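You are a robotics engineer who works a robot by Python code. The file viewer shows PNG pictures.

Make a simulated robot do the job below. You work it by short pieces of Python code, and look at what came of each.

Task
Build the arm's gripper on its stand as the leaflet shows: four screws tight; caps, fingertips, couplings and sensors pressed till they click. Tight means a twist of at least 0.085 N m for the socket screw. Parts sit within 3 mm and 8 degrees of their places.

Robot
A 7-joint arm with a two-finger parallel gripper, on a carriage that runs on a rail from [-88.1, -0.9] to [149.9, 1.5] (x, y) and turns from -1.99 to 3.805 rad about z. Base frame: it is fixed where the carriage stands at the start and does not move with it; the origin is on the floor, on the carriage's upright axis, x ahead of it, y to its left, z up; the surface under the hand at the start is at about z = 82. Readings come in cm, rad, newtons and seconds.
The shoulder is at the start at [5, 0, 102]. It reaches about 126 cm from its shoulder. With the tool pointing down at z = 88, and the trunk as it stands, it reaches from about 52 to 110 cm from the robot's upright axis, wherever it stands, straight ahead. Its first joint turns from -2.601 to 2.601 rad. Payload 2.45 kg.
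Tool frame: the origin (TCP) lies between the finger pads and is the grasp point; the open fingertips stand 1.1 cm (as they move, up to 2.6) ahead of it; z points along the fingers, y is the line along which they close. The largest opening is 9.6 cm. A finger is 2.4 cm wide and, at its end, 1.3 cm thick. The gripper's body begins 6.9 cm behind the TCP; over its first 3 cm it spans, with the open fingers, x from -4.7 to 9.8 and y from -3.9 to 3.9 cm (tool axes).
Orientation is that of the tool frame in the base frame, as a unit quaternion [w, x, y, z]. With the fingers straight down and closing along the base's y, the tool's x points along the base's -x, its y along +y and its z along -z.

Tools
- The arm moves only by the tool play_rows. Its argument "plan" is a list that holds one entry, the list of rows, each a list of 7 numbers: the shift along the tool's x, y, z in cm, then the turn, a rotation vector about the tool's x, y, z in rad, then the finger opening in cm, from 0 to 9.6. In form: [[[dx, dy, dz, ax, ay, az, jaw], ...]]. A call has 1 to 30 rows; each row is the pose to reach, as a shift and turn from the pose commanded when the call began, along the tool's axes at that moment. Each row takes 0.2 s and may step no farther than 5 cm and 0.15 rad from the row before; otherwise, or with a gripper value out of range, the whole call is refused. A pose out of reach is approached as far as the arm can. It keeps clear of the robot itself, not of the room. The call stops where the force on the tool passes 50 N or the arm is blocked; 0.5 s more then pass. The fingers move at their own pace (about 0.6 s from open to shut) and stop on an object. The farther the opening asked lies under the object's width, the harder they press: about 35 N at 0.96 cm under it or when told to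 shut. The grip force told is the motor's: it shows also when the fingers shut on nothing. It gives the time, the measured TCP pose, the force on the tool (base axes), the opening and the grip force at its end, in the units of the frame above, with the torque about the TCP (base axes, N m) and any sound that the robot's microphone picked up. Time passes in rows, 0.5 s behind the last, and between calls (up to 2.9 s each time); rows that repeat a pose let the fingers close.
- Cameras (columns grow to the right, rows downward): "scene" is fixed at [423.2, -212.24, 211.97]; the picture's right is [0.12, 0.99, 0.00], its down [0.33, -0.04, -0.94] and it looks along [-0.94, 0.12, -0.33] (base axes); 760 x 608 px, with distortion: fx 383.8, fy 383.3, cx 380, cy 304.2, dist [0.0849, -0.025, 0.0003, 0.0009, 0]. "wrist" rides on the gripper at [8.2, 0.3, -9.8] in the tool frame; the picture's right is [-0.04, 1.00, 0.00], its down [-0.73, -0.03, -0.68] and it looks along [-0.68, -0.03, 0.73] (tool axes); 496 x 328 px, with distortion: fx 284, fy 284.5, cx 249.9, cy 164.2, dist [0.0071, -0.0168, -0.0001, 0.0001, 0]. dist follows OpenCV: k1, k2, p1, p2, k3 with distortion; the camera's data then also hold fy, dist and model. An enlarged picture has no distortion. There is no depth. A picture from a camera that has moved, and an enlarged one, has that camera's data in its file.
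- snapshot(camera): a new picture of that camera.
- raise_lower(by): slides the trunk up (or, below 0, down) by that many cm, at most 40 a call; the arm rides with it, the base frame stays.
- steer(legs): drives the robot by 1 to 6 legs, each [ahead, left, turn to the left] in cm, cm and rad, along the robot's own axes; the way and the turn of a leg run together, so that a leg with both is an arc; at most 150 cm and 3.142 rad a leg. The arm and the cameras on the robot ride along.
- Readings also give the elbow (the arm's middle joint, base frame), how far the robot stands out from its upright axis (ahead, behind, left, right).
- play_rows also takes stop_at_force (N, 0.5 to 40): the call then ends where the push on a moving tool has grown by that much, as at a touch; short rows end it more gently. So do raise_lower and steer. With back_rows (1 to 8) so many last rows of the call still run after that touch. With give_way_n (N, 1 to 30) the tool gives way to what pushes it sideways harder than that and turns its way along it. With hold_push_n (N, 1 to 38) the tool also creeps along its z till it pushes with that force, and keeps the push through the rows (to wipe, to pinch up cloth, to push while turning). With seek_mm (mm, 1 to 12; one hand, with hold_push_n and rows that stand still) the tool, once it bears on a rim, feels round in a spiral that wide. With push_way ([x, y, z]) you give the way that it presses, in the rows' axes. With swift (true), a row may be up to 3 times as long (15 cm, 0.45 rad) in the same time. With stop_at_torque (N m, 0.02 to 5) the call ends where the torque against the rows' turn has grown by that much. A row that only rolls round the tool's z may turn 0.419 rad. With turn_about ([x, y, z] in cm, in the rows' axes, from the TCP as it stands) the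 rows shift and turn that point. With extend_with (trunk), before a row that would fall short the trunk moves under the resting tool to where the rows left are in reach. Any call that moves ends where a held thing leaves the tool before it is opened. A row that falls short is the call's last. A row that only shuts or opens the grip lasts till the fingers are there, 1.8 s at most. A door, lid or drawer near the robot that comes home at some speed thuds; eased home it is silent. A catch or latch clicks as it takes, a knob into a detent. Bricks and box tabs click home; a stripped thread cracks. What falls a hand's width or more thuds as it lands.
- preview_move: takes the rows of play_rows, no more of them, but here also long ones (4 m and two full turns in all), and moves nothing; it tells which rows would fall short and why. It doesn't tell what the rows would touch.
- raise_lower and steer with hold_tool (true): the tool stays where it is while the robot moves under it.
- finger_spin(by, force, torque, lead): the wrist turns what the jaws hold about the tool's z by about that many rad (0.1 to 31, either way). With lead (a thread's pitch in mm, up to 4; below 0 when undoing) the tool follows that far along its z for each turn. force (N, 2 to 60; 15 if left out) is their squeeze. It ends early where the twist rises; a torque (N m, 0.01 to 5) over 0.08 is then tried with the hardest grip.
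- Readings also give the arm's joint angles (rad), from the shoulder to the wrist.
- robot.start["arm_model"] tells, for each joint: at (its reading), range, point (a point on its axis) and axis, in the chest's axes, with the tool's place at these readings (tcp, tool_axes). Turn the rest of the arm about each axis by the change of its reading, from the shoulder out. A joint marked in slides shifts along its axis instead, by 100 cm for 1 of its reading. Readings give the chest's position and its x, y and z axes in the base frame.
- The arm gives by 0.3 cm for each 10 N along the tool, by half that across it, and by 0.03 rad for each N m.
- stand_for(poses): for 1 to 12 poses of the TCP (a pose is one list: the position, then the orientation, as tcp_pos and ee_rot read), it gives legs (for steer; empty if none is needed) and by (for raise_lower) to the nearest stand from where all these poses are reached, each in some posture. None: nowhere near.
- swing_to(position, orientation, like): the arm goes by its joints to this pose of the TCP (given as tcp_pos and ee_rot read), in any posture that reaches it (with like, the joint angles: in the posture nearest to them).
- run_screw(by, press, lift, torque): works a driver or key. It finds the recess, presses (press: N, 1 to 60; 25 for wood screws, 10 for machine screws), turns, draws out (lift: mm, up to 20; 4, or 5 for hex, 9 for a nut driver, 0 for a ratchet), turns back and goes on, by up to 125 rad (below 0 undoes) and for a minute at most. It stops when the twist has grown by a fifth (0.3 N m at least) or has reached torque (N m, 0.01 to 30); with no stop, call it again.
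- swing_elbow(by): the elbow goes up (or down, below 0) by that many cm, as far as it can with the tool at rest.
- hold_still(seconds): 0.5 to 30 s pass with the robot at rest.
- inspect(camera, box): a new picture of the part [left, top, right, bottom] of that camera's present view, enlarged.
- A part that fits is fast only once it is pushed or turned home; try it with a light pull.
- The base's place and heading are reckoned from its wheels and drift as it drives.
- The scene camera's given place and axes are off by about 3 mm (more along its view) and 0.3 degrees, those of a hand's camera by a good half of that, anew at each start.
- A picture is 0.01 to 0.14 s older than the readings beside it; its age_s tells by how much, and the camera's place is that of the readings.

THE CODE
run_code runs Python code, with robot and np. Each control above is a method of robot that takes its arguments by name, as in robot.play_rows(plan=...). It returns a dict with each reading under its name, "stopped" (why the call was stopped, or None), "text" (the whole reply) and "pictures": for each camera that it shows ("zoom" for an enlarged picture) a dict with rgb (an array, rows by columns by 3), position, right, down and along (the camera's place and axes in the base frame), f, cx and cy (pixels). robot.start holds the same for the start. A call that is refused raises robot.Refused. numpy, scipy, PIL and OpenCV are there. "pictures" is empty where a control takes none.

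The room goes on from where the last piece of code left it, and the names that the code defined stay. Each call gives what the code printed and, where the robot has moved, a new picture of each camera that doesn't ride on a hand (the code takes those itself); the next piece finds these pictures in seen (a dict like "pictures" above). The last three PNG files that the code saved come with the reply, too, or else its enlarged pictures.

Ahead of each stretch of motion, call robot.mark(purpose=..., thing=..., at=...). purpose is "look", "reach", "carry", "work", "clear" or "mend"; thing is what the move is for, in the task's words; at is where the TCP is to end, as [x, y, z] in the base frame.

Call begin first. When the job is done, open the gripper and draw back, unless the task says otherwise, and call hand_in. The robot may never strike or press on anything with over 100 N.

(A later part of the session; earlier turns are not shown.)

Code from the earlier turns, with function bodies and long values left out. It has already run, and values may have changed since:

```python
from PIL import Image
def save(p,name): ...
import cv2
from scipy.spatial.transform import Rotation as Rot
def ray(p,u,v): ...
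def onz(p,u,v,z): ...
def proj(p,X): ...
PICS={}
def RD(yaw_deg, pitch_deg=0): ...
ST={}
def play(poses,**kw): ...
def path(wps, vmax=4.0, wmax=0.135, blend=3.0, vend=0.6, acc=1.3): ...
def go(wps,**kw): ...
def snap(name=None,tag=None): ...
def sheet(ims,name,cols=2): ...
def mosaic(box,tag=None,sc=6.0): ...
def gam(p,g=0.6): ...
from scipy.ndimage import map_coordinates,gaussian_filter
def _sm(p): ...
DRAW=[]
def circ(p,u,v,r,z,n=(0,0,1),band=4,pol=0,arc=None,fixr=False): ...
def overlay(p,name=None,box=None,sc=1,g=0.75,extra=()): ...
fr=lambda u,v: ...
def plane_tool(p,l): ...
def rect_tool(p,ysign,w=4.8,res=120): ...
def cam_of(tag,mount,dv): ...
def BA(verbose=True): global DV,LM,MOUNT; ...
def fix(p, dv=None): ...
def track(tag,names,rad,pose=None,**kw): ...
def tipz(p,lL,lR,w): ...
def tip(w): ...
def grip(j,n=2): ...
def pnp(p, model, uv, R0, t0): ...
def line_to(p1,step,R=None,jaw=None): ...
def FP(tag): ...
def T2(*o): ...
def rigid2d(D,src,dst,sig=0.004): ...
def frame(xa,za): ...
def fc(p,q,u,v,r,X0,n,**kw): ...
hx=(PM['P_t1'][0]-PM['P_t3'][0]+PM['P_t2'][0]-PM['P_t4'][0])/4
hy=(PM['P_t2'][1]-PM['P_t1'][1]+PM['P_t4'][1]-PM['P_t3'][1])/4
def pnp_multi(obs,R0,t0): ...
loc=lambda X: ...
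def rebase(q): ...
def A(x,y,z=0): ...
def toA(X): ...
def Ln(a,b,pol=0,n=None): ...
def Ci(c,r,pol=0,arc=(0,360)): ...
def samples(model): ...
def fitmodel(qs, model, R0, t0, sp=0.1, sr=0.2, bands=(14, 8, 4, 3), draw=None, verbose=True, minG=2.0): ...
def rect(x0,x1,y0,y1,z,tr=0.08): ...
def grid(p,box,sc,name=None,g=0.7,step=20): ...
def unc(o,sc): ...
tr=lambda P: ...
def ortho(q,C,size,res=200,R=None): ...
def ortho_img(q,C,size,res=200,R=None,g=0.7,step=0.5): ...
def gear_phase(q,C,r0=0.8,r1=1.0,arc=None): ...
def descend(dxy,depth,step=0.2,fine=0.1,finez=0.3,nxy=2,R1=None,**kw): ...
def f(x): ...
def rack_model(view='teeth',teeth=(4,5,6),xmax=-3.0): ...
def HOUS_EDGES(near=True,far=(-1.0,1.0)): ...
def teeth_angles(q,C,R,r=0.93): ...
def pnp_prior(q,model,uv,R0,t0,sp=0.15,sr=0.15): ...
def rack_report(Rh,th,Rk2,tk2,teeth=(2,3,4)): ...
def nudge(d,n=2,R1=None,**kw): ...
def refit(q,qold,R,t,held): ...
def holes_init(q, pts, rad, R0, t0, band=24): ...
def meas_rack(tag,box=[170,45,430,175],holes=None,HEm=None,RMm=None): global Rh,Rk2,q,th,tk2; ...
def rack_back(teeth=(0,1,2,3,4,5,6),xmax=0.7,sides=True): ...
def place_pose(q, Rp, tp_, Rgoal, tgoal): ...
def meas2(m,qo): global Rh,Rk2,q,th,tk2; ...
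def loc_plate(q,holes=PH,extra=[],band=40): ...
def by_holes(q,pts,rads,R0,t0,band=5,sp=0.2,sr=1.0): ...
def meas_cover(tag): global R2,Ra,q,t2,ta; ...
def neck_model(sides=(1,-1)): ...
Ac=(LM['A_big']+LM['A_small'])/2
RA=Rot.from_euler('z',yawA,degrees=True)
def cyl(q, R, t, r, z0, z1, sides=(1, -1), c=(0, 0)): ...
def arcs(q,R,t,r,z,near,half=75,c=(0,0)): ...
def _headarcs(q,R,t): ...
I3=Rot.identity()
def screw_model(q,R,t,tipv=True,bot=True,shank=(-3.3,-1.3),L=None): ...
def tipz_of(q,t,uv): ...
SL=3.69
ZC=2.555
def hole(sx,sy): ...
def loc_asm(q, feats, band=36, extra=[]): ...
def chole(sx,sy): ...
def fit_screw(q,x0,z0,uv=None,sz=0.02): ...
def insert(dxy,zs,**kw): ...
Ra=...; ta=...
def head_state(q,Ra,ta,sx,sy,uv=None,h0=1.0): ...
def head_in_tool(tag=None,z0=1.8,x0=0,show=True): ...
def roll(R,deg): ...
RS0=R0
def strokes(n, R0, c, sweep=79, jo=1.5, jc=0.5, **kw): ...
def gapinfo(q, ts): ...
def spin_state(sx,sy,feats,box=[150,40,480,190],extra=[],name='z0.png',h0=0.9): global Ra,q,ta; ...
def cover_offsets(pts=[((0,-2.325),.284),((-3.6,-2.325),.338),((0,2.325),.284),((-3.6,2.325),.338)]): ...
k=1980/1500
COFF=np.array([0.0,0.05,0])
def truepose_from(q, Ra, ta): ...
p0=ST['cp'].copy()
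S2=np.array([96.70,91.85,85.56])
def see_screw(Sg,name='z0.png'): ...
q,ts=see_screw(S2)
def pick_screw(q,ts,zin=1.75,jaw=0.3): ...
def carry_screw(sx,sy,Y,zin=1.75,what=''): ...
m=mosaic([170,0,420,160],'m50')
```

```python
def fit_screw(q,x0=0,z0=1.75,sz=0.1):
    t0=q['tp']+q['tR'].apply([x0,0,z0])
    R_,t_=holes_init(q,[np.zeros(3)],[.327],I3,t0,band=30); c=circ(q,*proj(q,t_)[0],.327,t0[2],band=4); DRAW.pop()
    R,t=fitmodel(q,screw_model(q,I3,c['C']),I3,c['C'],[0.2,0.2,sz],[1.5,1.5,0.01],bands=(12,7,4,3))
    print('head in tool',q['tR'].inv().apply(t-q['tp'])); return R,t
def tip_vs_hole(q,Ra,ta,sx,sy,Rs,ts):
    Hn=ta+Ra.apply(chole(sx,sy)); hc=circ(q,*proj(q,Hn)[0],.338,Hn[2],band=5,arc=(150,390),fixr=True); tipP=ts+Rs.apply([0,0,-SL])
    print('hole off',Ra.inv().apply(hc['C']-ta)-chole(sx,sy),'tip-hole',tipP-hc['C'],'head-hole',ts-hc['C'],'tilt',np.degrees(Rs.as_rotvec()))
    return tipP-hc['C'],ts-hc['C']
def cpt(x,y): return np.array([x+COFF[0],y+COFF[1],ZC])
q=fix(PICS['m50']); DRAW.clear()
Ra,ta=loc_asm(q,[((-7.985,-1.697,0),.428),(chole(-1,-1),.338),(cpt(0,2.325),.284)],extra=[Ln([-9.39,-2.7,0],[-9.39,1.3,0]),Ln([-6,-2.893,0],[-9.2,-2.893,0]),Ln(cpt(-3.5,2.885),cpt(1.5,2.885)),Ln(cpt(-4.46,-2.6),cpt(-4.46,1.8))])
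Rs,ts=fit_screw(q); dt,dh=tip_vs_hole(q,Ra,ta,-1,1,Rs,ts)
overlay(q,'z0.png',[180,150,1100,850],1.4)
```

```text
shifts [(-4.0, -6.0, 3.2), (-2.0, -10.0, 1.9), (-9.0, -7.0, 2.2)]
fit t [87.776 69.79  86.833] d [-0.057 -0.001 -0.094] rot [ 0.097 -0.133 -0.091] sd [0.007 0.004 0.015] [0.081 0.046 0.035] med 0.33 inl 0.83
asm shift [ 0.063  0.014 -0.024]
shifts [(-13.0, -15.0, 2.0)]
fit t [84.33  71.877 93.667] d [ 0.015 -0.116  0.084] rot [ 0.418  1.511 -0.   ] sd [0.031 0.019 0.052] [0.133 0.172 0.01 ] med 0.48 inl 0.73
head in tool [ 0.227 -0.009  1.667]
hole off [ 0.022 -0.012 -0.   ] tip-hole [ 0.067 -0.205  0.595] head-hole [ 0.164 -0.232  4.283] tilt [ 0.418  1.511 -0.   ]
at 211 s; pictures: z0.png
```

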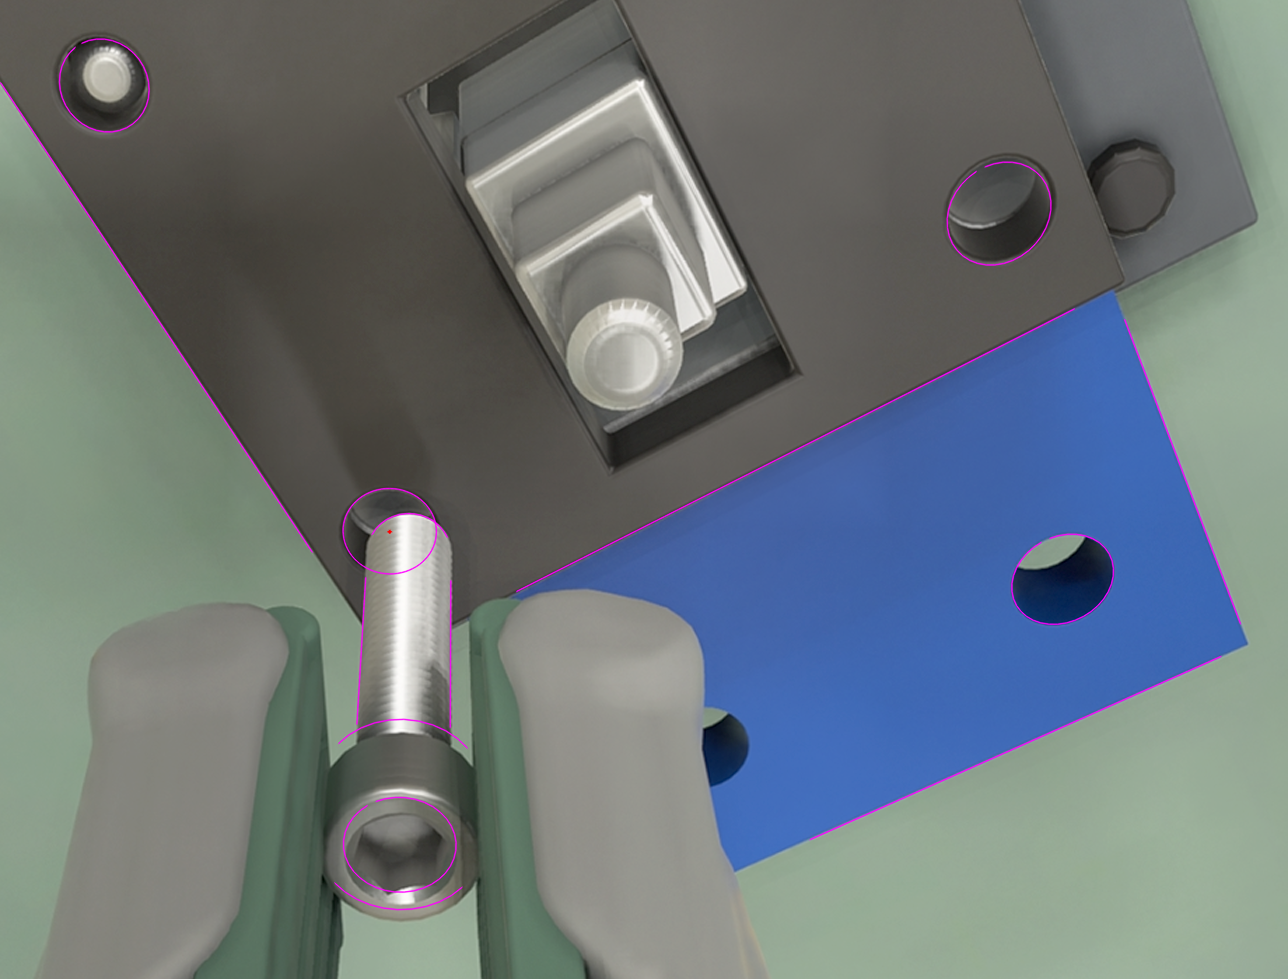

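```python
def shift_init(q,model,R,t,band=30,step=1.0):
    X,T,I=samples(model); P=proj(q,R.apply(X)+t); N=proj(q,R.apply(X+T*0.01)+t)-P; N=np.stack([N[:,1],-N[:,0]],1); N/=np.linalg.norm(N,axis=1)[:,None]
    g=cv2.GaussianBlur(_sm(q),(0,0),0.8); gy,gx=np.gradient(g,axis=(0,1)); sh=np.arange(-band,band+.1,step); SX,SY=np.meshgrid(sh,sh)
    U=P[:,0,None,None]+SX; V=P[:,1,None,None]+SY; s=0
    for c in range(3): s=s+(map_coordinates(gx[...,c],[V,U],order=1)*N[:,0,None,None]+map_coordinates(gy[...,c],[V,U],order=1)*N[:,1,None,None])**2
    s=(np.minimum(np.sqrt(s),25)**0.7).mean(0); j,i=np.unravel_index(np.argmax(s),s.shape)
    uv=proj(q,t)[0]+[sh[i],sh[j]]; return onz(q,*uv,t[2])
def head_model(q,t): return screw_model(q,I3,t,tipv=False,shank=None)+arcs(q,I3,t,.495,-0.055,False,half=55)
def fit_screw(q,x0=0,z0=1.75,sz=0.1):
    t0=q['tp']+q['tR'].apply([x0,0,z0]); t1=shift_init(q,head_model(q,t0),I3,t0,band=32)
    R,t=fitmodel(q,screw_model(q,I3,t1,tipv=False,shank=None),I3,t1,[0.2,0.2,sz],[0.3,0.3,0.01],bands=(3,3),verbose=False); del DRAW[-3:]
    ts_=shift_init(q,cyl(q,I3,t,.293,-3.4,-2.6)+arcs(q,I3,t,.29,-SL,True,half=70),I3,t-[0,0,0],band=14); d=(ts_-t)*1.25
    R=Rot.from_rotvec([d[1]/SL,-d[0]/SL,0])
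    R,t=fitmodel(q,screw_model(q,R,t),R,t,[0.2,0.2,sz],[1.5,1.5,0.01],bands=(4,3,3))
    print('head in tool',q['tR'].inv().apply(t-q['tp'])); return R,t
DRAW.clear(); Rs,ts=fit_screw(q); dt,dh=tip_vs_hole(q,Ra,ta,-1,1,Rs,ts)
overlay(q,'z0.png',[360,470,580,830],2.6)
```

```text
fit t [84.221 71.932 93.633] d [ 0.019 -0.01   0.031] rot [ 0.007  0.061 -0.   ] sd [0.025 0.015 0.04 ] [0.118 0.147 0.01 ] med 0.37 inl 0.84
head in tool [ 0.105 -0.008  1.701]
hole off [ 0.022 -0.012 -0.   ] tip-hole [ 0.057 -0.192  0.559] head-hole [ 0.055 -0.177  4.249] tilt [-0.23  -0.031  0.   ]
at 211 s; pictures: z0.png
```

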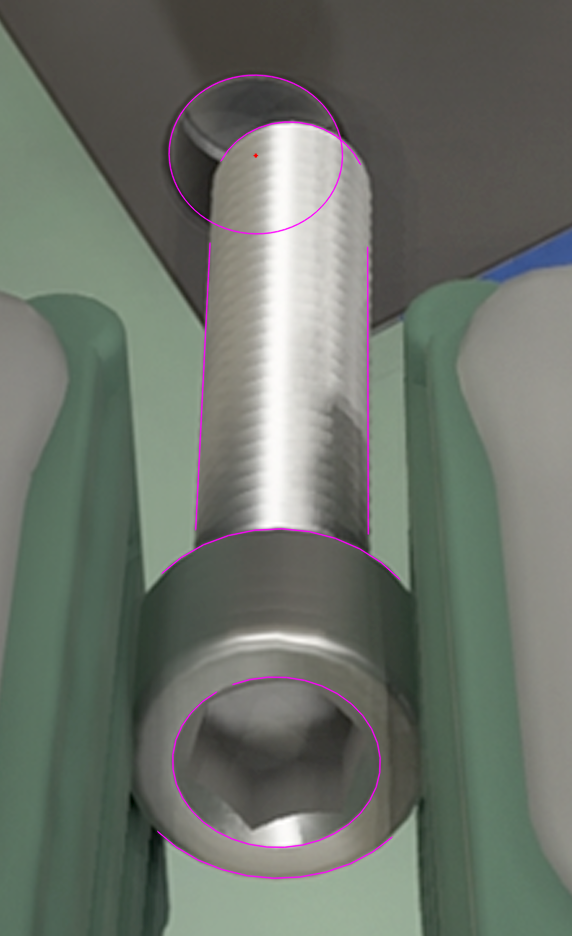

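```python
r=insert([-0.06,0.16],[0.08,0.22,0.38,0.55,0.75,1.05,1.45,1.9,2.35,2.7,2.95,3.1,3.22,3.32],stop_at_force=4)
FE2=dict(feats=[((-7.985,-1.697,0),.428),(chole(-1,-1),.338),(cpt(0,2.325),.284)],box=[160,0,440,170],extra=[Ln([-9.39,-2.7,0],[-9.39,0.5,0]),Ln([-6.5,-2.893,0],[-9.2,-2.893,0]),Ln(cpt(-2,2.885),cpt(1.5,2.885)),Ln(cpt(-4.46,-2.6),cpt(-4.46,0))])
def spin_state(sx,sy,feats,box,extra=[],name='z0.png',h0=0.9):
    global q,Ra,ta
    m=mosaic(box); q=fix(m); DRAW.clear()
    Ra,ta=loc_asm(q,feats,extra=extra)
    H=ta+Ra.apply([sx*hx,sy*hy,ZC]); t0=H+[0,0,h0]
    t1=shift_init(q,head_model(q,t0),I3,t0,band=36); c=circ(q,*proj(q,t1)[0],.325,t0[2],band=3)
    o,d=ray(q,*c['uv']); t=(H[:2]-o[:2])@d[:2]/(d[:2]@d[:2]); P=o+d*t
    print('head top over cover %.3f'%(P[2]-H[2]),'side miss',(P-H)[:2],'r %.3f'%(c['r']*(o[2]-P[2])/(o[2]-t0[2])),'thread axis in tool',q['tR'].inv().apply(H+[0,0,P[2]-H[2]]-q['tp']),'tips over cover %.2f'%(q['tp'][2]-2.57-H[2]))
    overlay(q,name,sc=min(1,1500/m['rgb'].shape[1])); return P,H
P,H=spin_state(-1,1,h0=1.15,**FE2)
```

```text
t=214.3 p=[83.93, 72.32, 92.3] yaw=153.04 z=(0.004,-0.001) F=[-0.5, -2.0, -0.7] T=[-0.03, 0.0, 0.0] w=0.96 g=22.0 q=[-1.141, 1.573, 0.117, 0.115, -0.003, -1.573, -1.035] stopped=stopped in row 14: the force on the tool changed by as much as was asked; the commanded pose now lies on the row's line, as far along as the tool got
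   >> joints allow a turn about the tool's z of: [4.014, -1.92] | stopped in row 14: the force on the tool changed by as much as was asked; the commanded pose now lies on the row's line, as far along as the tool got
shifts [(2.0, 6.0, 3.4), (4.0, 11.0, 2.1), (10.0, 16.0, 2.1)]
fit t [87.586 69.782 86.842] d [ 0.002 -0.009  0.018] rot [-0.021 -0.225 -0.129] sd [0.006 0.003 0.01 ] [0.071 0.036 0.028] med 0.31 inl 0.88
asm shift [-0.127  0.007 -0.015]
head top over cover 1.120 side miss [0.025 0.043] r 0.326 thread axis in tool [0.153 0.048 1.672] tips over cover 0.22
at 214 s; pictures: scene, z0.png
```

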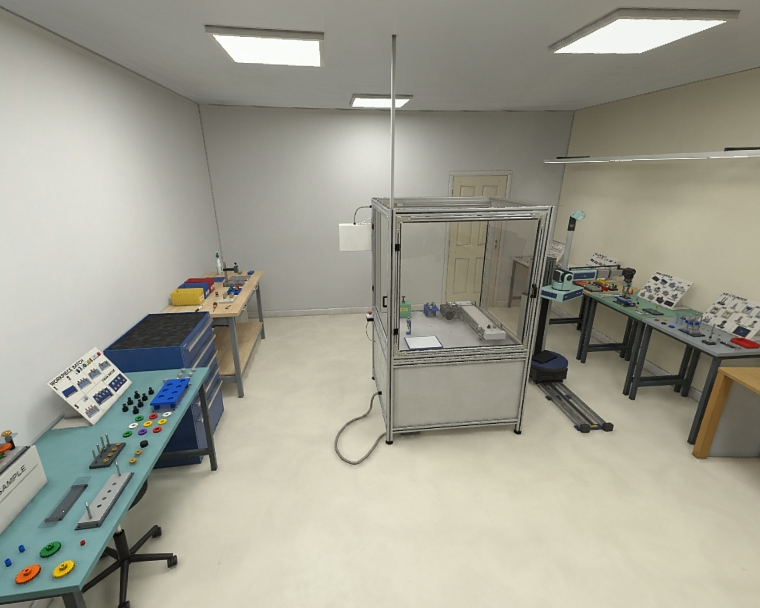

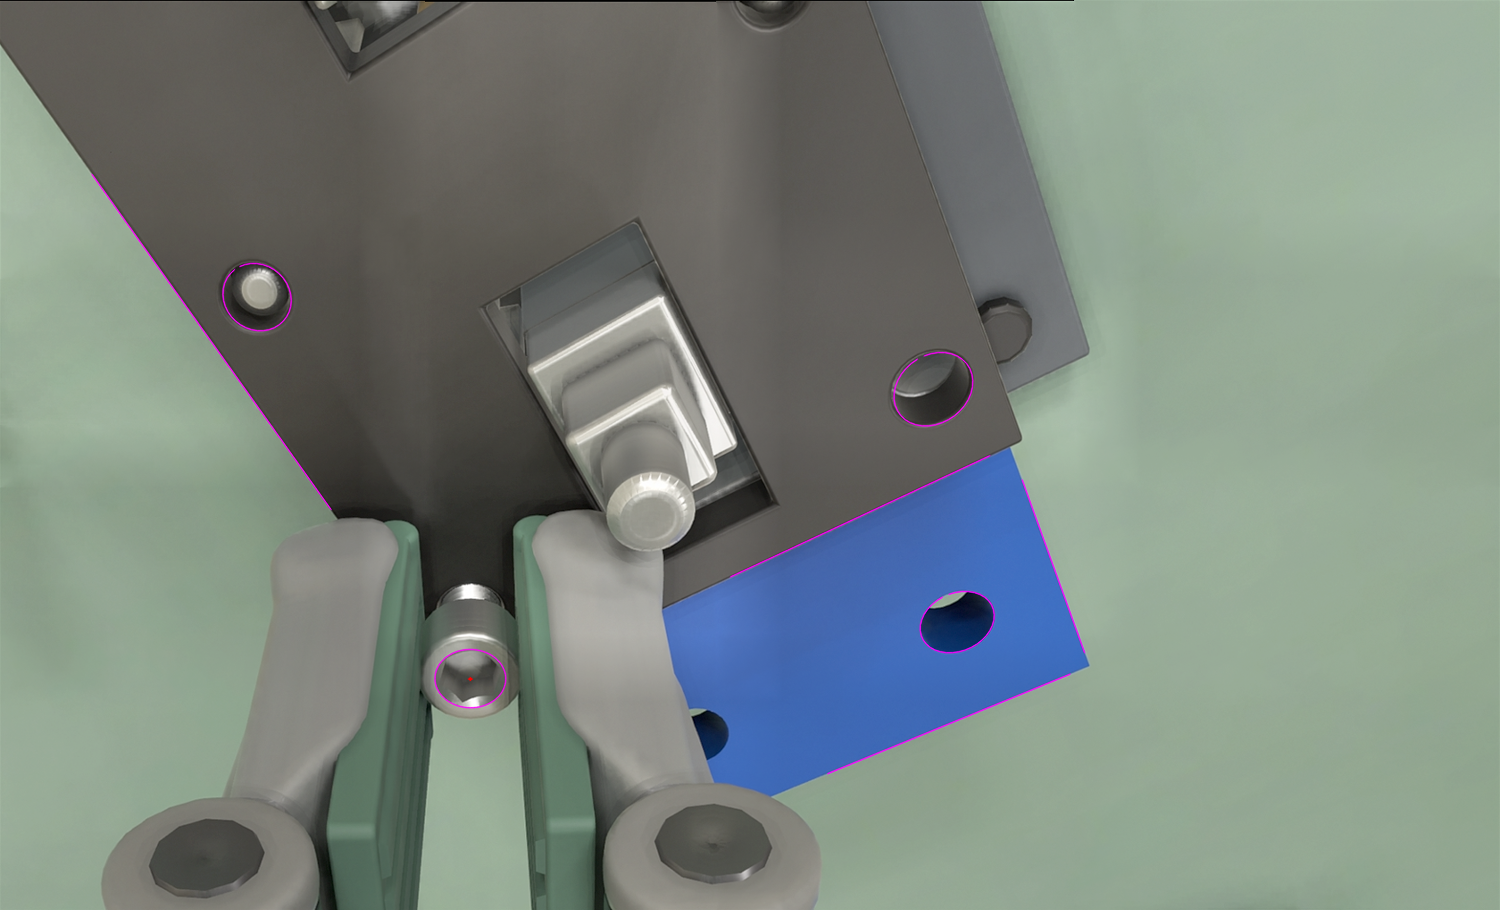

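```python
def start_thread(H,F,tips=0.36):
    global RS0
    robot.mark(purpose='work',thing=WHAT,at=list(H+[0,0,2.9]))
    d=H+[0,0,2.57+tips]-q['tp']; d[:2]+=0.012*np.array(F[:2]); print('recentre',d)
    c0=ST['cp'].copy(); c=c0+d; RS0=ST['cR']; c2=c+[0,0,-0.09]
    poses=[(c0,RS0,1.5),(c,RS0,1.5),(c,RS0,1.5),(c,RS0,0.45),(c2,RS0,0.45)]+[(c2,roll(RS0,a),0.45) for a in(15,38,61,79)]
    return play(poses)
WHAT='run the second screw down'
start_thread(H,[-0.5,-2.0])
r=strokes(3,RS0,ST['cp'].copy())
snap('w0.png');
```

```text
recentre [ 0.113 -0.138  0.139]
t=217.1 p=[84.09, 72.2, 92.16] yaw=74.06 z=(-0.001,0.002) F=[-2.2, -2.1, 2.9] T=[-0.06, 0.05, 0.0] w=0.96 g=18.9 q=[-1.138, 1.573, 0.115, 0.115, 0.002, -1.571, 0.342] stopped=None
   >> joints allow a turn about the tool's z of: [2.618, -3.316]
t=227.0 p=[84.14, 72.13, 92.15] yaw=74.15 z=(-0.002,-0.004) F=[-1.5, -2.0, 0.3] T=[-0.05, 0.02, 0.01] w=0.96 g=12.2 q=[-1.138, 1.571, 0.115, 0.115, 0.002, -1.574, 0.339] stopped=None
   >> joints allow a turn about the tool's z of: [2.618, -3.316]
at 227 s; pictures: scene, w0.png
```

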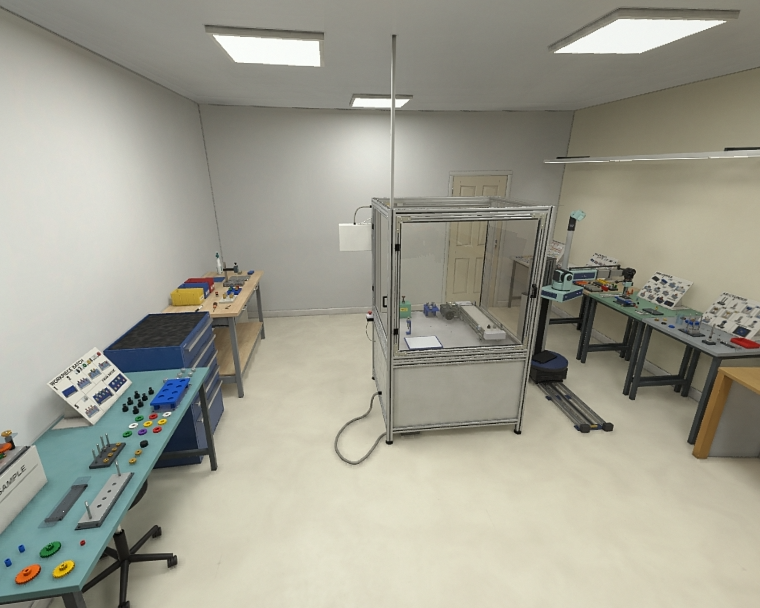

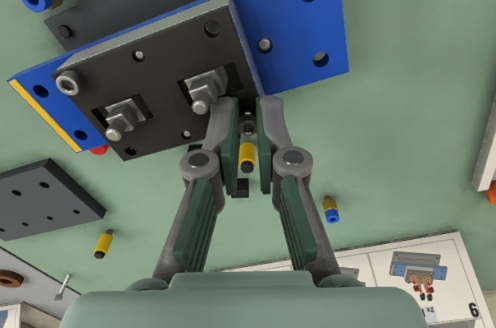

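```python
FE2b=dict(feats=[((-7.985,1.697,0),.428),((-5.291,0,0),.427),((7.985,-1.697,0),.424),((7.985,1.697,0),.424)],box=[0,10,360,170],extra=[Ln([-9.39,-1.5,0],[-9.39,2.7,0]),Ln([-6.5,2.893,0],[-9.2,2.893,0]),Ln([8.83,-2.6,0],[8.83,2.6,0]),Ln([9.333,-2.6,0],[9.333,2.6,0])])
P,H=spin_state(-1,1,h0=1.05,**FE2b)
cover_offsets([((0,-2.325),.284),((-3.6,-2.325),.338),((0,2.325),.284),((3.6,2.325),.338)])
print('axis-tool',H-q['tp'])
```

```text
shifts [(0.0, 15.0, 2.4), (0.0, 15.0, 2.7), (-2.0, 15.0, 3.8), (-2.0, 14.0, 3.7)]
fit t [87.749 69.872 86.95 ] d [ 0.005  0.008 -0.024] rot [ 0.041 -0.047 -0.032] sd [0.003 0.003 0.005] [0.066 0.043 0.025] med 0.37 inl 0.95
asm shift [0.036 0.096 0.093]
head top over cover 1.075 side miss [ 0.001 -0.   ] r 0.321 thread axis in tool [-0.03  -0.002  1.726] tips over cover 0.23
(0, -2.325) [0.053 0.038] 0.293 0.82
(-3.6, -2.325) [0.033 0.034] 0.342 0.42
(0, 2.325) [0.043 0.054] 0.284 0.84
(3.6, 2.325) [0.055 0.058] 0.333 0.49
axis-tool [ 0.009  0.025 -2.801]
at 227 s; pictures: z0.png
```

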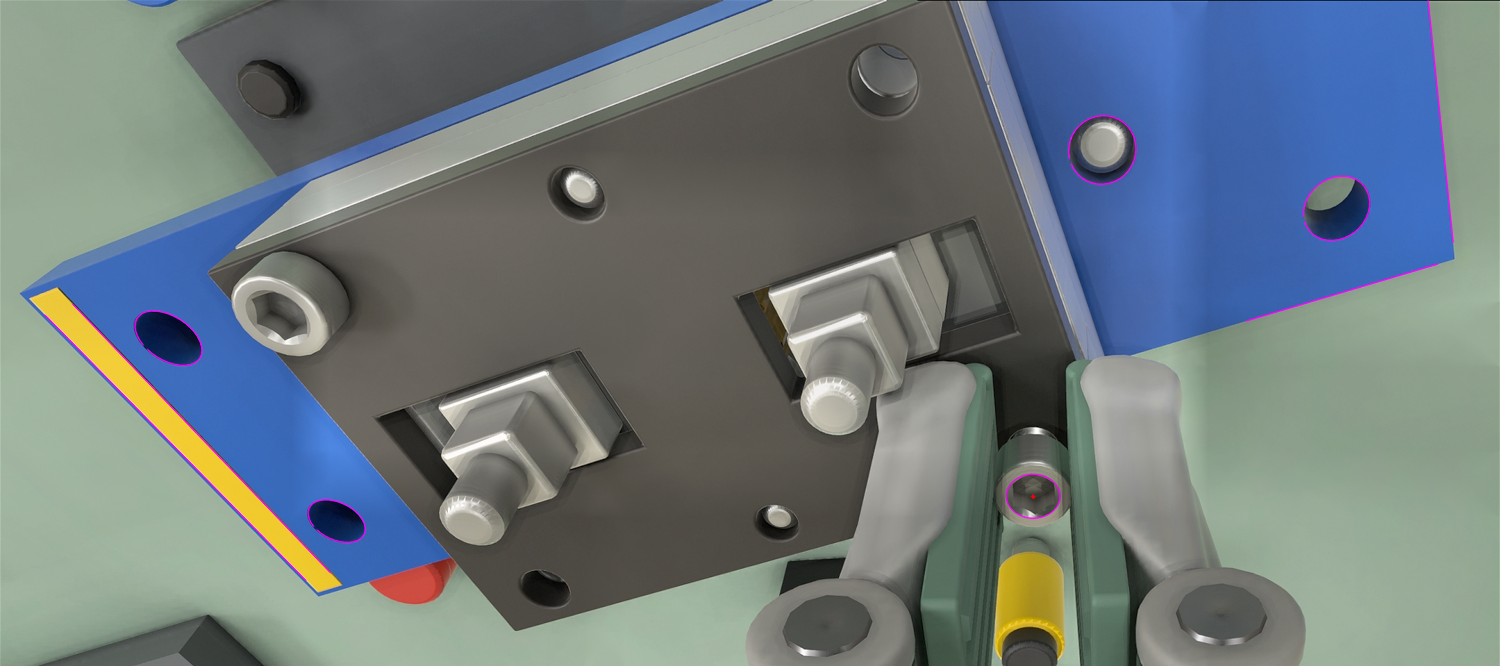

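```python
k=2160/1500
for uv in[(835,405),(470,516)]:
    c=circ(q,uv[0]*k,uv[1]*k,.355,ta[2]+4.47,band=7,arc=(0,180)); print('post',Ra.inv().apply(c['C']-ta),c['r'])
c=ST['cp'].copy()
for k in range(6):
    r=strokes(3,RS0,c)
    if r['stopped']: break
P,H=spin_state(-1,1,h0=0.7,**FE2b)
```

```text
post [-2.191  0.004  4.474] 0.35142468709859553
post [2.336 0.057 4.466] 0.35215155431458756
t=236.1 p=[84.16, 72.17, 92.15] yaw=74.15 z=(-0.002,-0.001) F=[-3.1, -2.8, 0.6] T=[-0.03, 0.05, 0.01] w=0.98 g=22.1 q=[-1.138, 1.571, 0.115, 0.115, 0.003, -1.573, 0.339] stopped=None
   >> joints allow a turn about the tool's z of: [2.618, -3.316]
t=245.1 p=[84.15, 72.11, 92.14] yaw=74.31 z=(-0.004,-0.001) F=[-3.1, -1.9, -0.3] T=[-0.01, 0.06, 0.02] w=0.98 g=23.6 q=[-1.136, 1.571, 0.115, 0.115, 0.005, -1.573, 0.337] stopped=None
   >> joints allow a turn about the tool's z of: [2.618, -3.316]
t=254.8 p=[84.16, 72.16, 92.16] yaw=74.15 z=(0.000,0.000) F=[-0.7, -2.1, 0.0] T=[-0.03, 0.03, 0.0] w=0.98 g=16.4 q=[-1.138, 1.571, 0.115, 0.115, 0.0, -1.573, 0.339] stopped=None
   >> joints allow a turn about the tool's z of: [2.618, -3.316]
t=263.7 p=[84.06, 72.11, 92.24] yaw=74.47 z=(0.002,0.001) F=[-0.8, -0.7, -0.5] T=[0.03, -0.01, 0.02] w=0.98 g=16.4 q=[-1.14, 1.573, 0.115, 0.115, -0.002, -1.573, 0.337] stopped=None
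   >> joints allow a turn about the tool's z of: [2.618, -3.316]
t=273.9 p=[84.07, 72.09, 92.27] yaw=74.06 z=(-0.005,-0.004) F=[-2.4, -1.7, 0.0] T=[-0.02, 0.07, 0.02] w=0.99 g=15.3 q=[-1.138, 1.571, 0.115, 0.115, 0.003, -1.574, 0.34] stopped=None
   >> joints allow a turn about the tool's z of: [2.618, -3.316]
t=282.7 p=[84.1, 72.13, 92.26] yaw=73.99 z=(-0.005,-0.004) F=[-3.0, -2.2, -0.5] T=[-0.09, 0.05, 0.02] w=0.99 g=16.9 q=[-1.136, 1.571, 0.115, 0.115, 0.005, -1.574, 0.34] stopped=None
   >> joints allow a turn about the tool's z of: [2.618, -3.316]
shifts [(-1.0, 15.0, 2.3), (-1.0, 16.0, 2.7), (-2.0, 16.0, 3.8), (-2.0, 14.0, 3.7)]
fit t [87.757 69.878 86.95 ] d [ 0.003  0.009 -0.019] rot [ 0.059 -0.033 -0.037] sd [0.003 0.003 0.005] [0.066 0.043 0.024] med 0.36 inl 0.94
asm shift [0.044 0.102 0.093]
head top over cover 0.712 side miss [-0.  0.] r 0.324 thread axis in tool [-0.003 -0.     2.082] tips over cover 0.22
at 283 s; pictures: scene, z0.png
```

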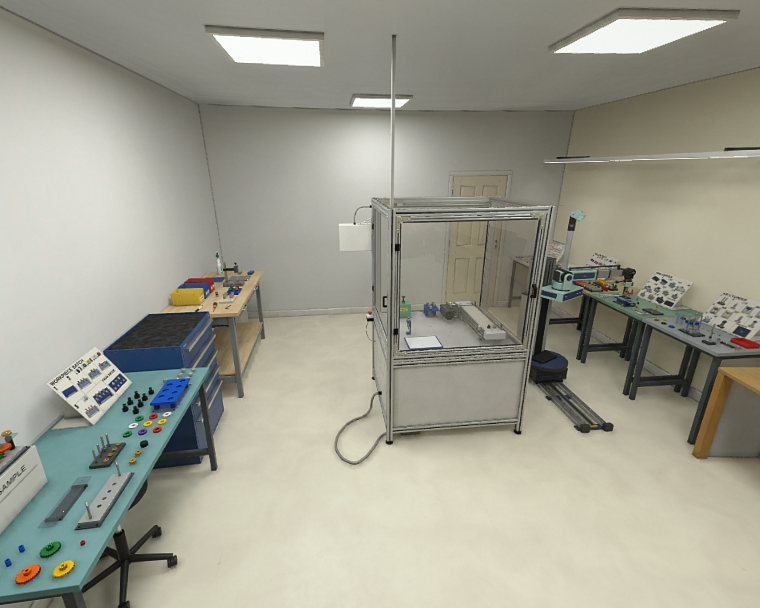

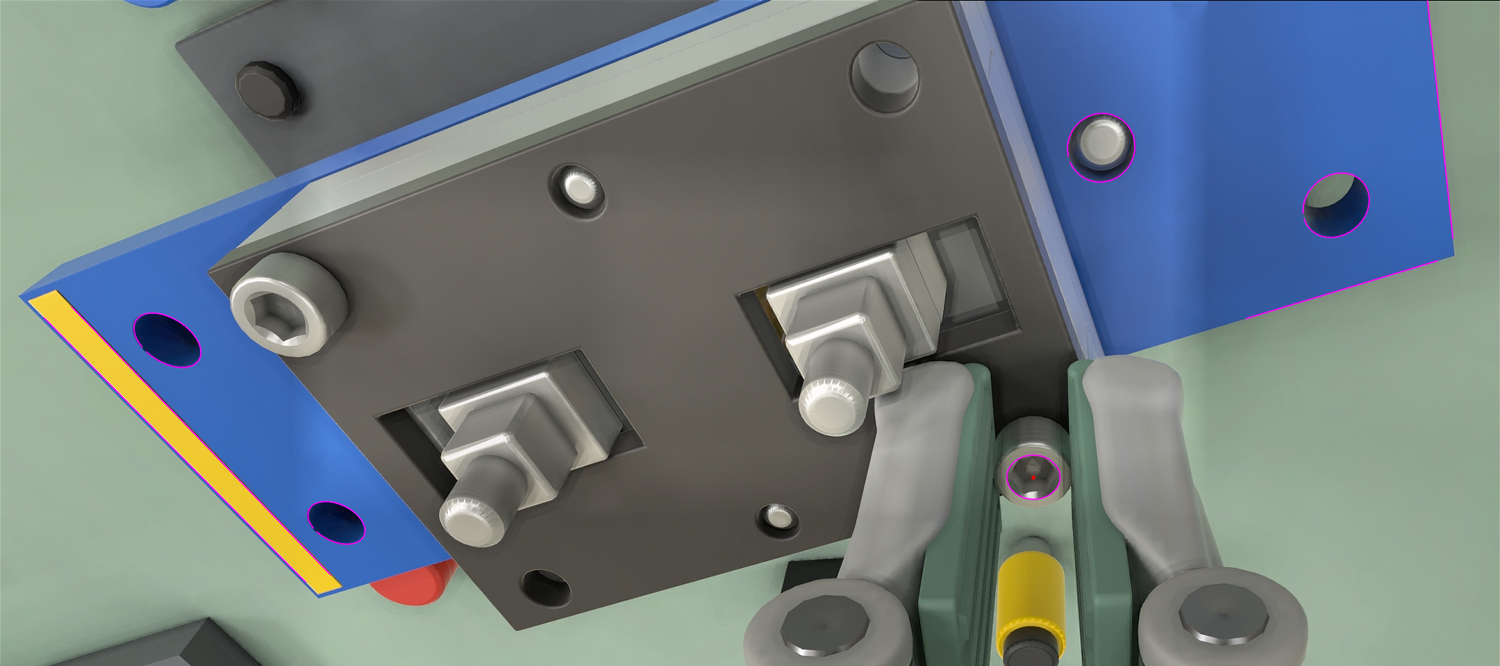

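```python
p=snap(); Image.fromarray(p['rgb']).resize((1488,984),Image.LANCZOS).save('z0.png')
import os; print([f for f in os.listdir('.') if f.endswith('.png')])
```

```text
['z0.png', 'z1.png', 'w0.png', 'z2.png']
at 283 s; pictures: z0.png
```

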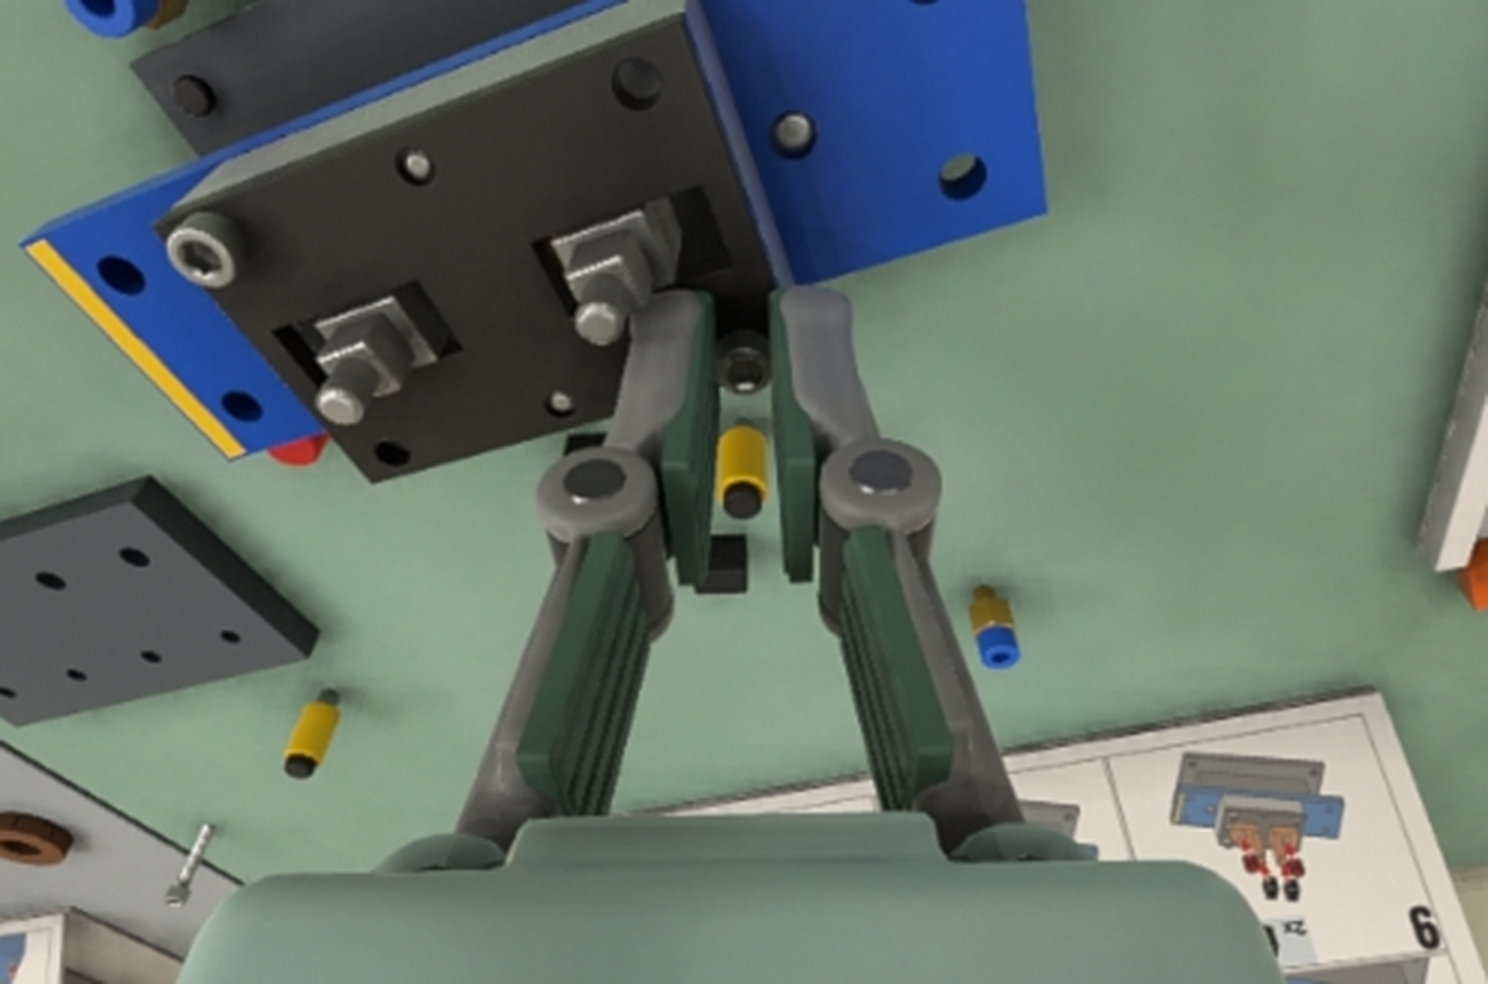

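```python
tags=['a0','a1','a2','w2','w3','above','m3a','m3b','w4','m4','m4b','m4c','w5','m5a','m5b','m5c','m7b','m8b','m9b','m12b']
ims=[]
for t in tags:
    im=Image.fromarray(np.asarray(PICS[t]['rgb']).astype('uint8')); print(t,im.size,np.round(PICS[t]['position'],1)); im.thumbnail((400,300)); 
    from PIL import ImageDraw; ImageDraw.Draw(im).text((3,3),t,fill=(255,0,0)); ims.append(im)
sheet(ims,'z0.png',cols=4)
```

```text
a0 (496, 324) [ 85.9  76.5 125.4]
a1 (496, 324) [ 85.9  76.5 125.4]
a2 (496, 324) [ 85.9  76.5 125.4]
w2 (496, 328) [ 85.8  76.4 137.3]
w3 (496, 328) [ 87.6  61.9 132.2]
above (496, 324) [ 87.6  61.9 132.2]
m3a (1050, 450) [ 87.6  61.9 132.2]
m3b (1050, 576) [ 87.6  61.9 132.2]
w4 (496, 328) [ 84.9  54.8 113.9]
m4 (1380, 1350) [ 84.9  54.8 113.9]
m4b (786, 1020) [ 84.9  54.8 113.9]
m4c (480, 630) [ 84.9  54.8 113.9]
w5 (496, 328) [ 49.8  68.1 108. ]
m5a (600, 1050) [ 49.8  68.1 108. ]
m5b (930, 690) [ 49.8  68.1 108. ]
m5c (786, 720) [ 49.8  68.1 108. ]
m7b (876, 1050) [79.6 70.1 99.7]
m8b (816, 960) [79.8 70.  97.8]
m9b (450, 456) [ 44.4  77.7 102. ]
m12b (576, 1050) [75.7 81.6 94.8]
at 283 s; pictures: z0.png
```

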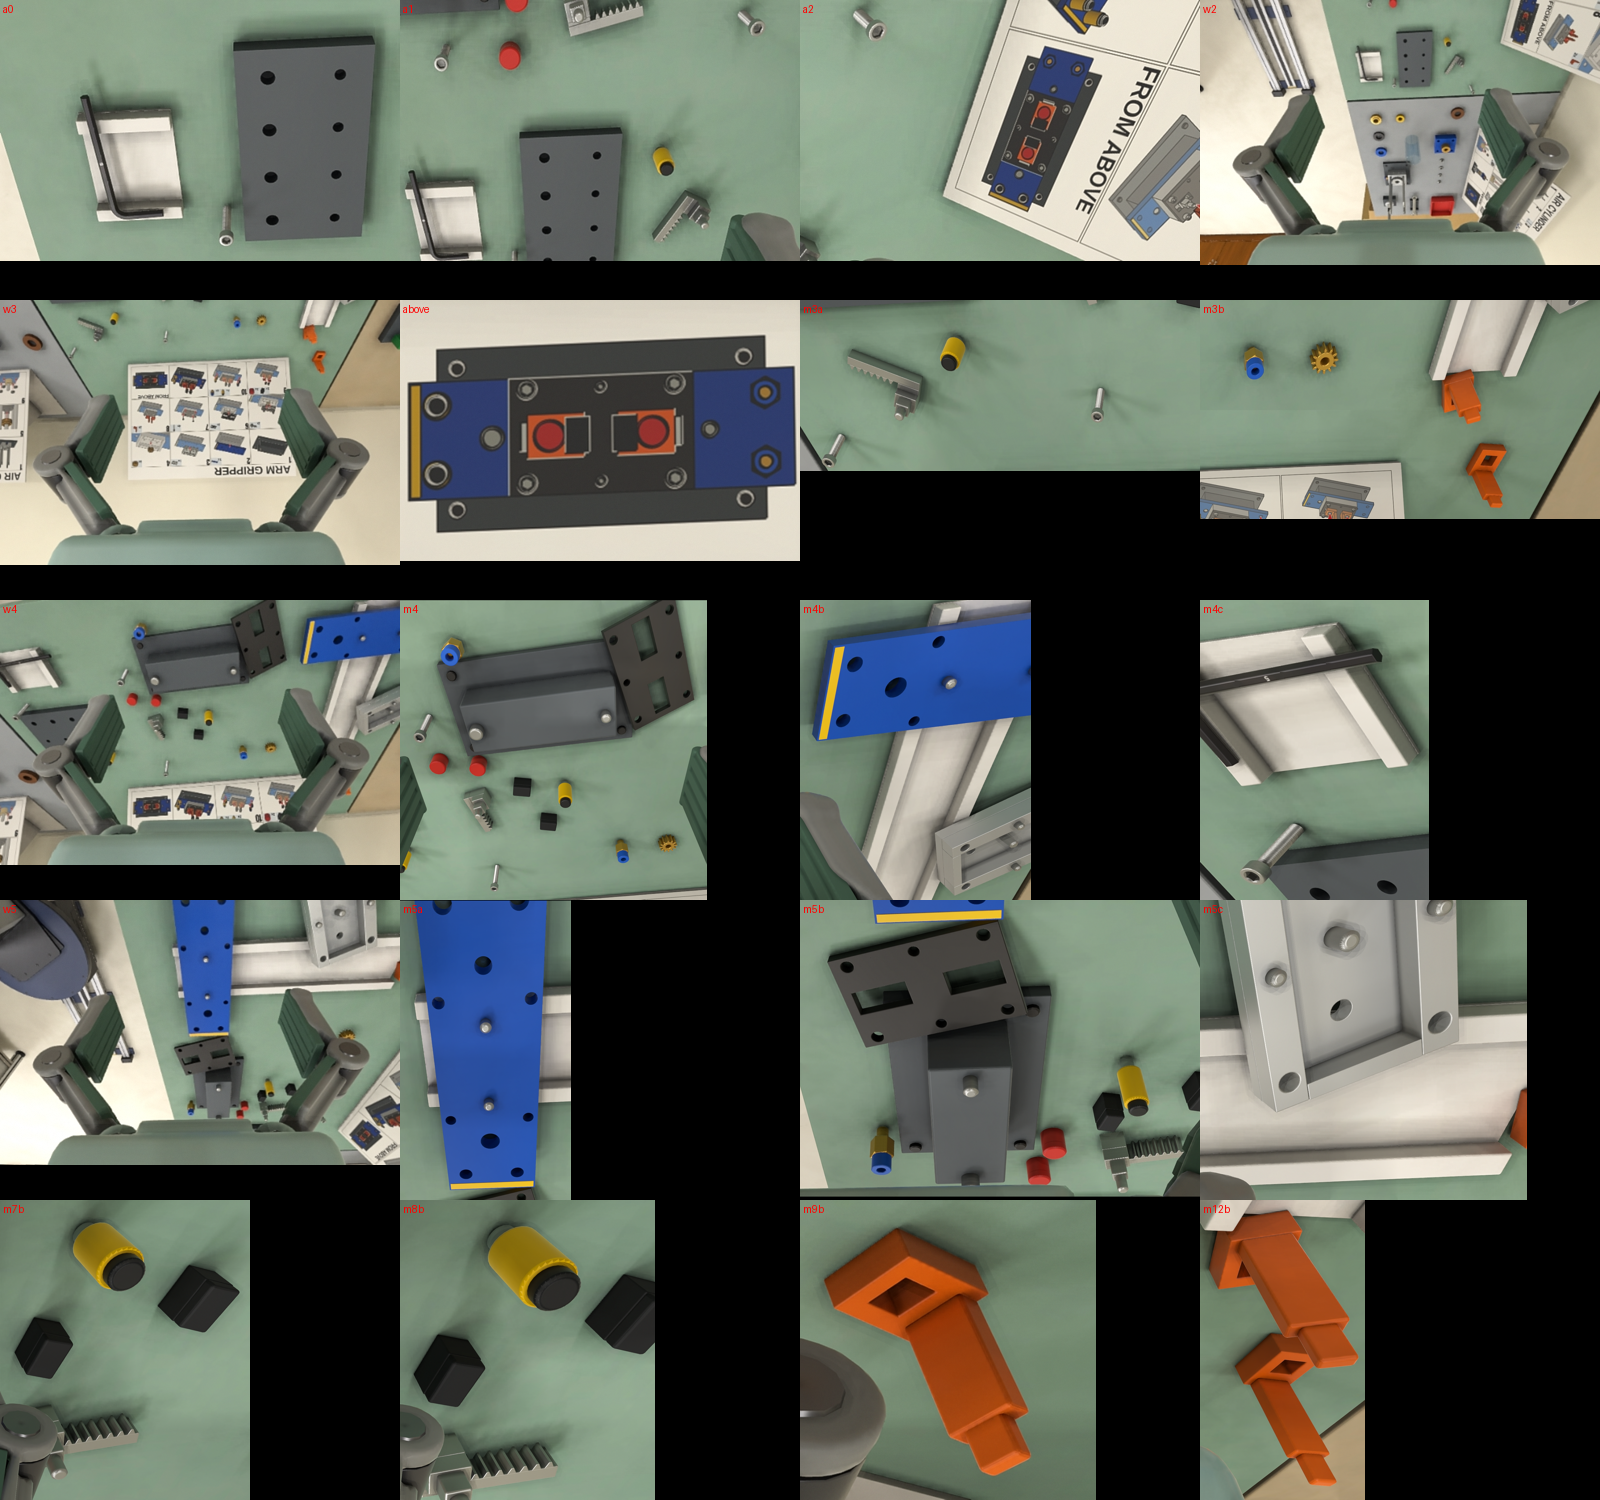

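```python
robot.mark(purpose='work',thing='second socket screw',at=list(ST['cp']))
r=strokes(3,RS0,ST['cp'].copy())
P,H=spin_state(-1,1,h0=0.66,**FE2b)
```

```text
t=292.0 p=[84.17, 72.18, 92.2] yaw=74.31 z=(-0.004,-0.001) F=[-2.3, -2.7, 2.2] T=[-0.01, 0.12, 0.07] w=0.88 g=12.8 q=[-1.136, 1.573, 0.115, 0.115, 0.007, -1.573, 0.333] stopped=None
   >> joints allow a turn about the tool's z of: [2.618, -3.316]
shifts [(15.0, 6.0, 2.4), (15.0, 6.0, 2.7), (11.0, 8.0, 3.7), (9.0, 7.0, 3.7)]
fit t [87.608 69.853 86.916] d [ 0.009  0.008 -0.018] rot [ 0.063  0.011 -0.009] sd [0.003 0.003 0.005] [0.066 0.042 0.024] med 0.34 inl 0.95
asm shift [-0.105  0.077  0.059]
head top over cover 0.671 side miss [ 0.004 -0.001] r 0.315 thread axis in tool [0.027 0.002 2.211] tips over cover 0.31
at 292 s; pictures: scene, z0.png
```

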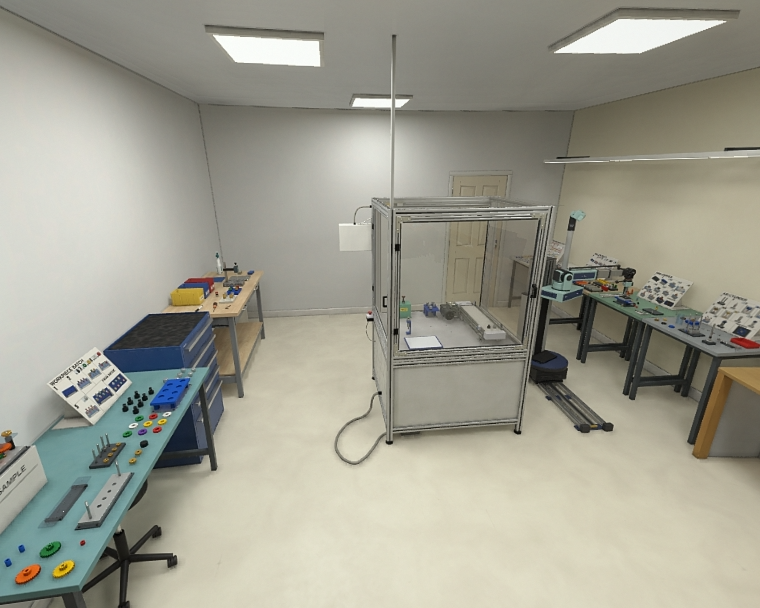

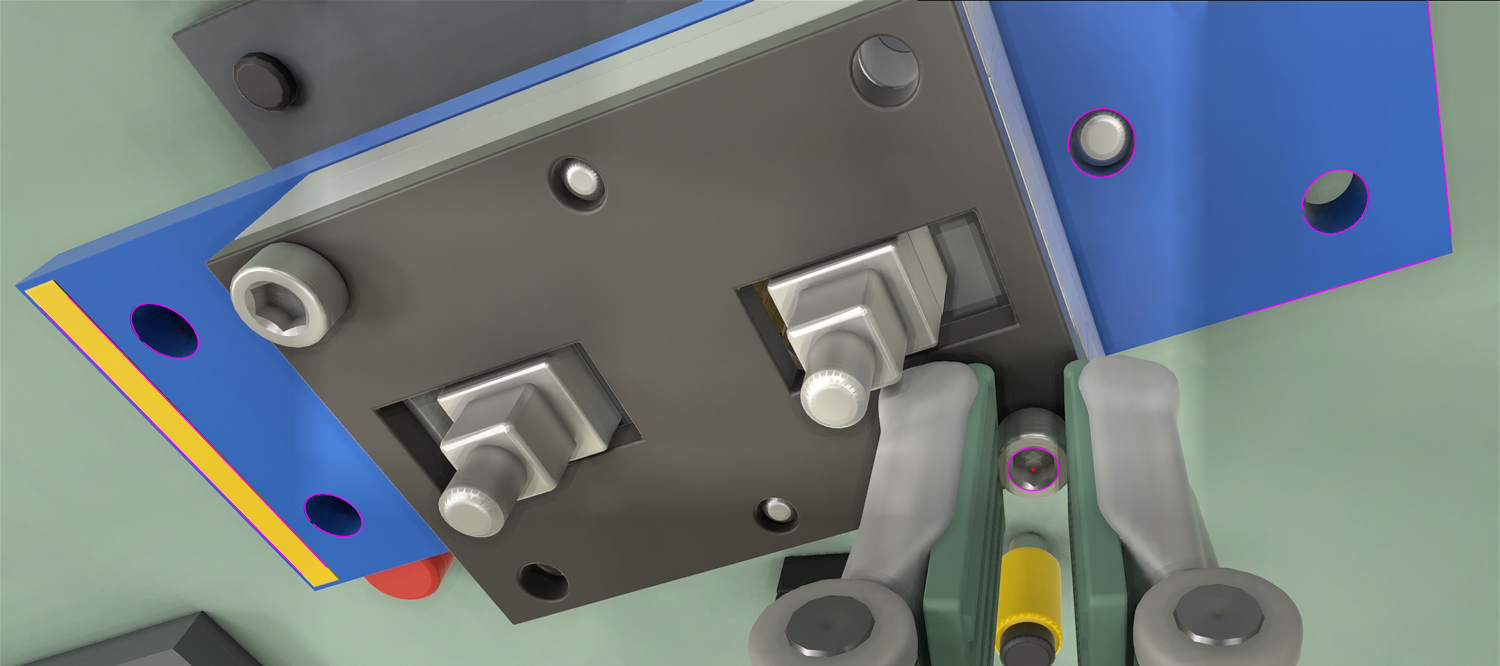

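```python
def still(n=3,s=0.5):
    T=[];F=[]
    for k in range(n):
        r=robot.hold_still(seconds=s); T.append(r['wrist_torque']); F.append(r['force'])
    print('T',np.round(T,3).tolist(),'F',np.round(np.mean(F,0),2),'w',r['gripper_width'],'g',r['grip_force']); return r
r=still(2,1.0); print(r['text'])
def hexang(q,P,rin=0.25):
    # orientation of the socket's hexagon (deg mod 60) and a top view
    im=ortho(q,P,1.2,200); return im
Image.fromarray(np.asarray(hexang(q,P)).astype('uint8')).resize((480,480)).save('z1.png')
```

```text
T [[-0.03, 0.05, 0.03], [-0.04, 0.08, 0.0]] F [-3.2 -2.1  2.3] w 0.88 g 12.8
time_s: 294.0
tcp_pos: [84.16, 72.19, 92.21]
ee_rot: [-0.001, -0.602, 0.799, -0.001]
force: [-3.8, -1.6, 2.4]
mean force: [-3.3, -2.4, 2.61]
wrist_torque: [-0.04, 0.08, 0.0]
gripper_width: 0.88
grip_force: 12.8
joint angles: [-1.138, 1.573, 0.117, 0.117, 0.002, -1.576, 0.34]
elbow: [84.85, 62.35, 113.92]
trunk travel left (down, up): [-64.3, 6.7]
robot x, y, heading: [83.95, 0.9, 0.498]
stands out: [82.5, 176.6, 100.9, 51.3]
chest position: [84.11, 0.81, 113.94]
chest axes: [[0.8798, 0.4754, 0.0004], [-0.4754, 0.8798, 0.0002], [-0.0002, -0.0003, 1.0]]
at 294 s; pictures: scene, z1.png
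```

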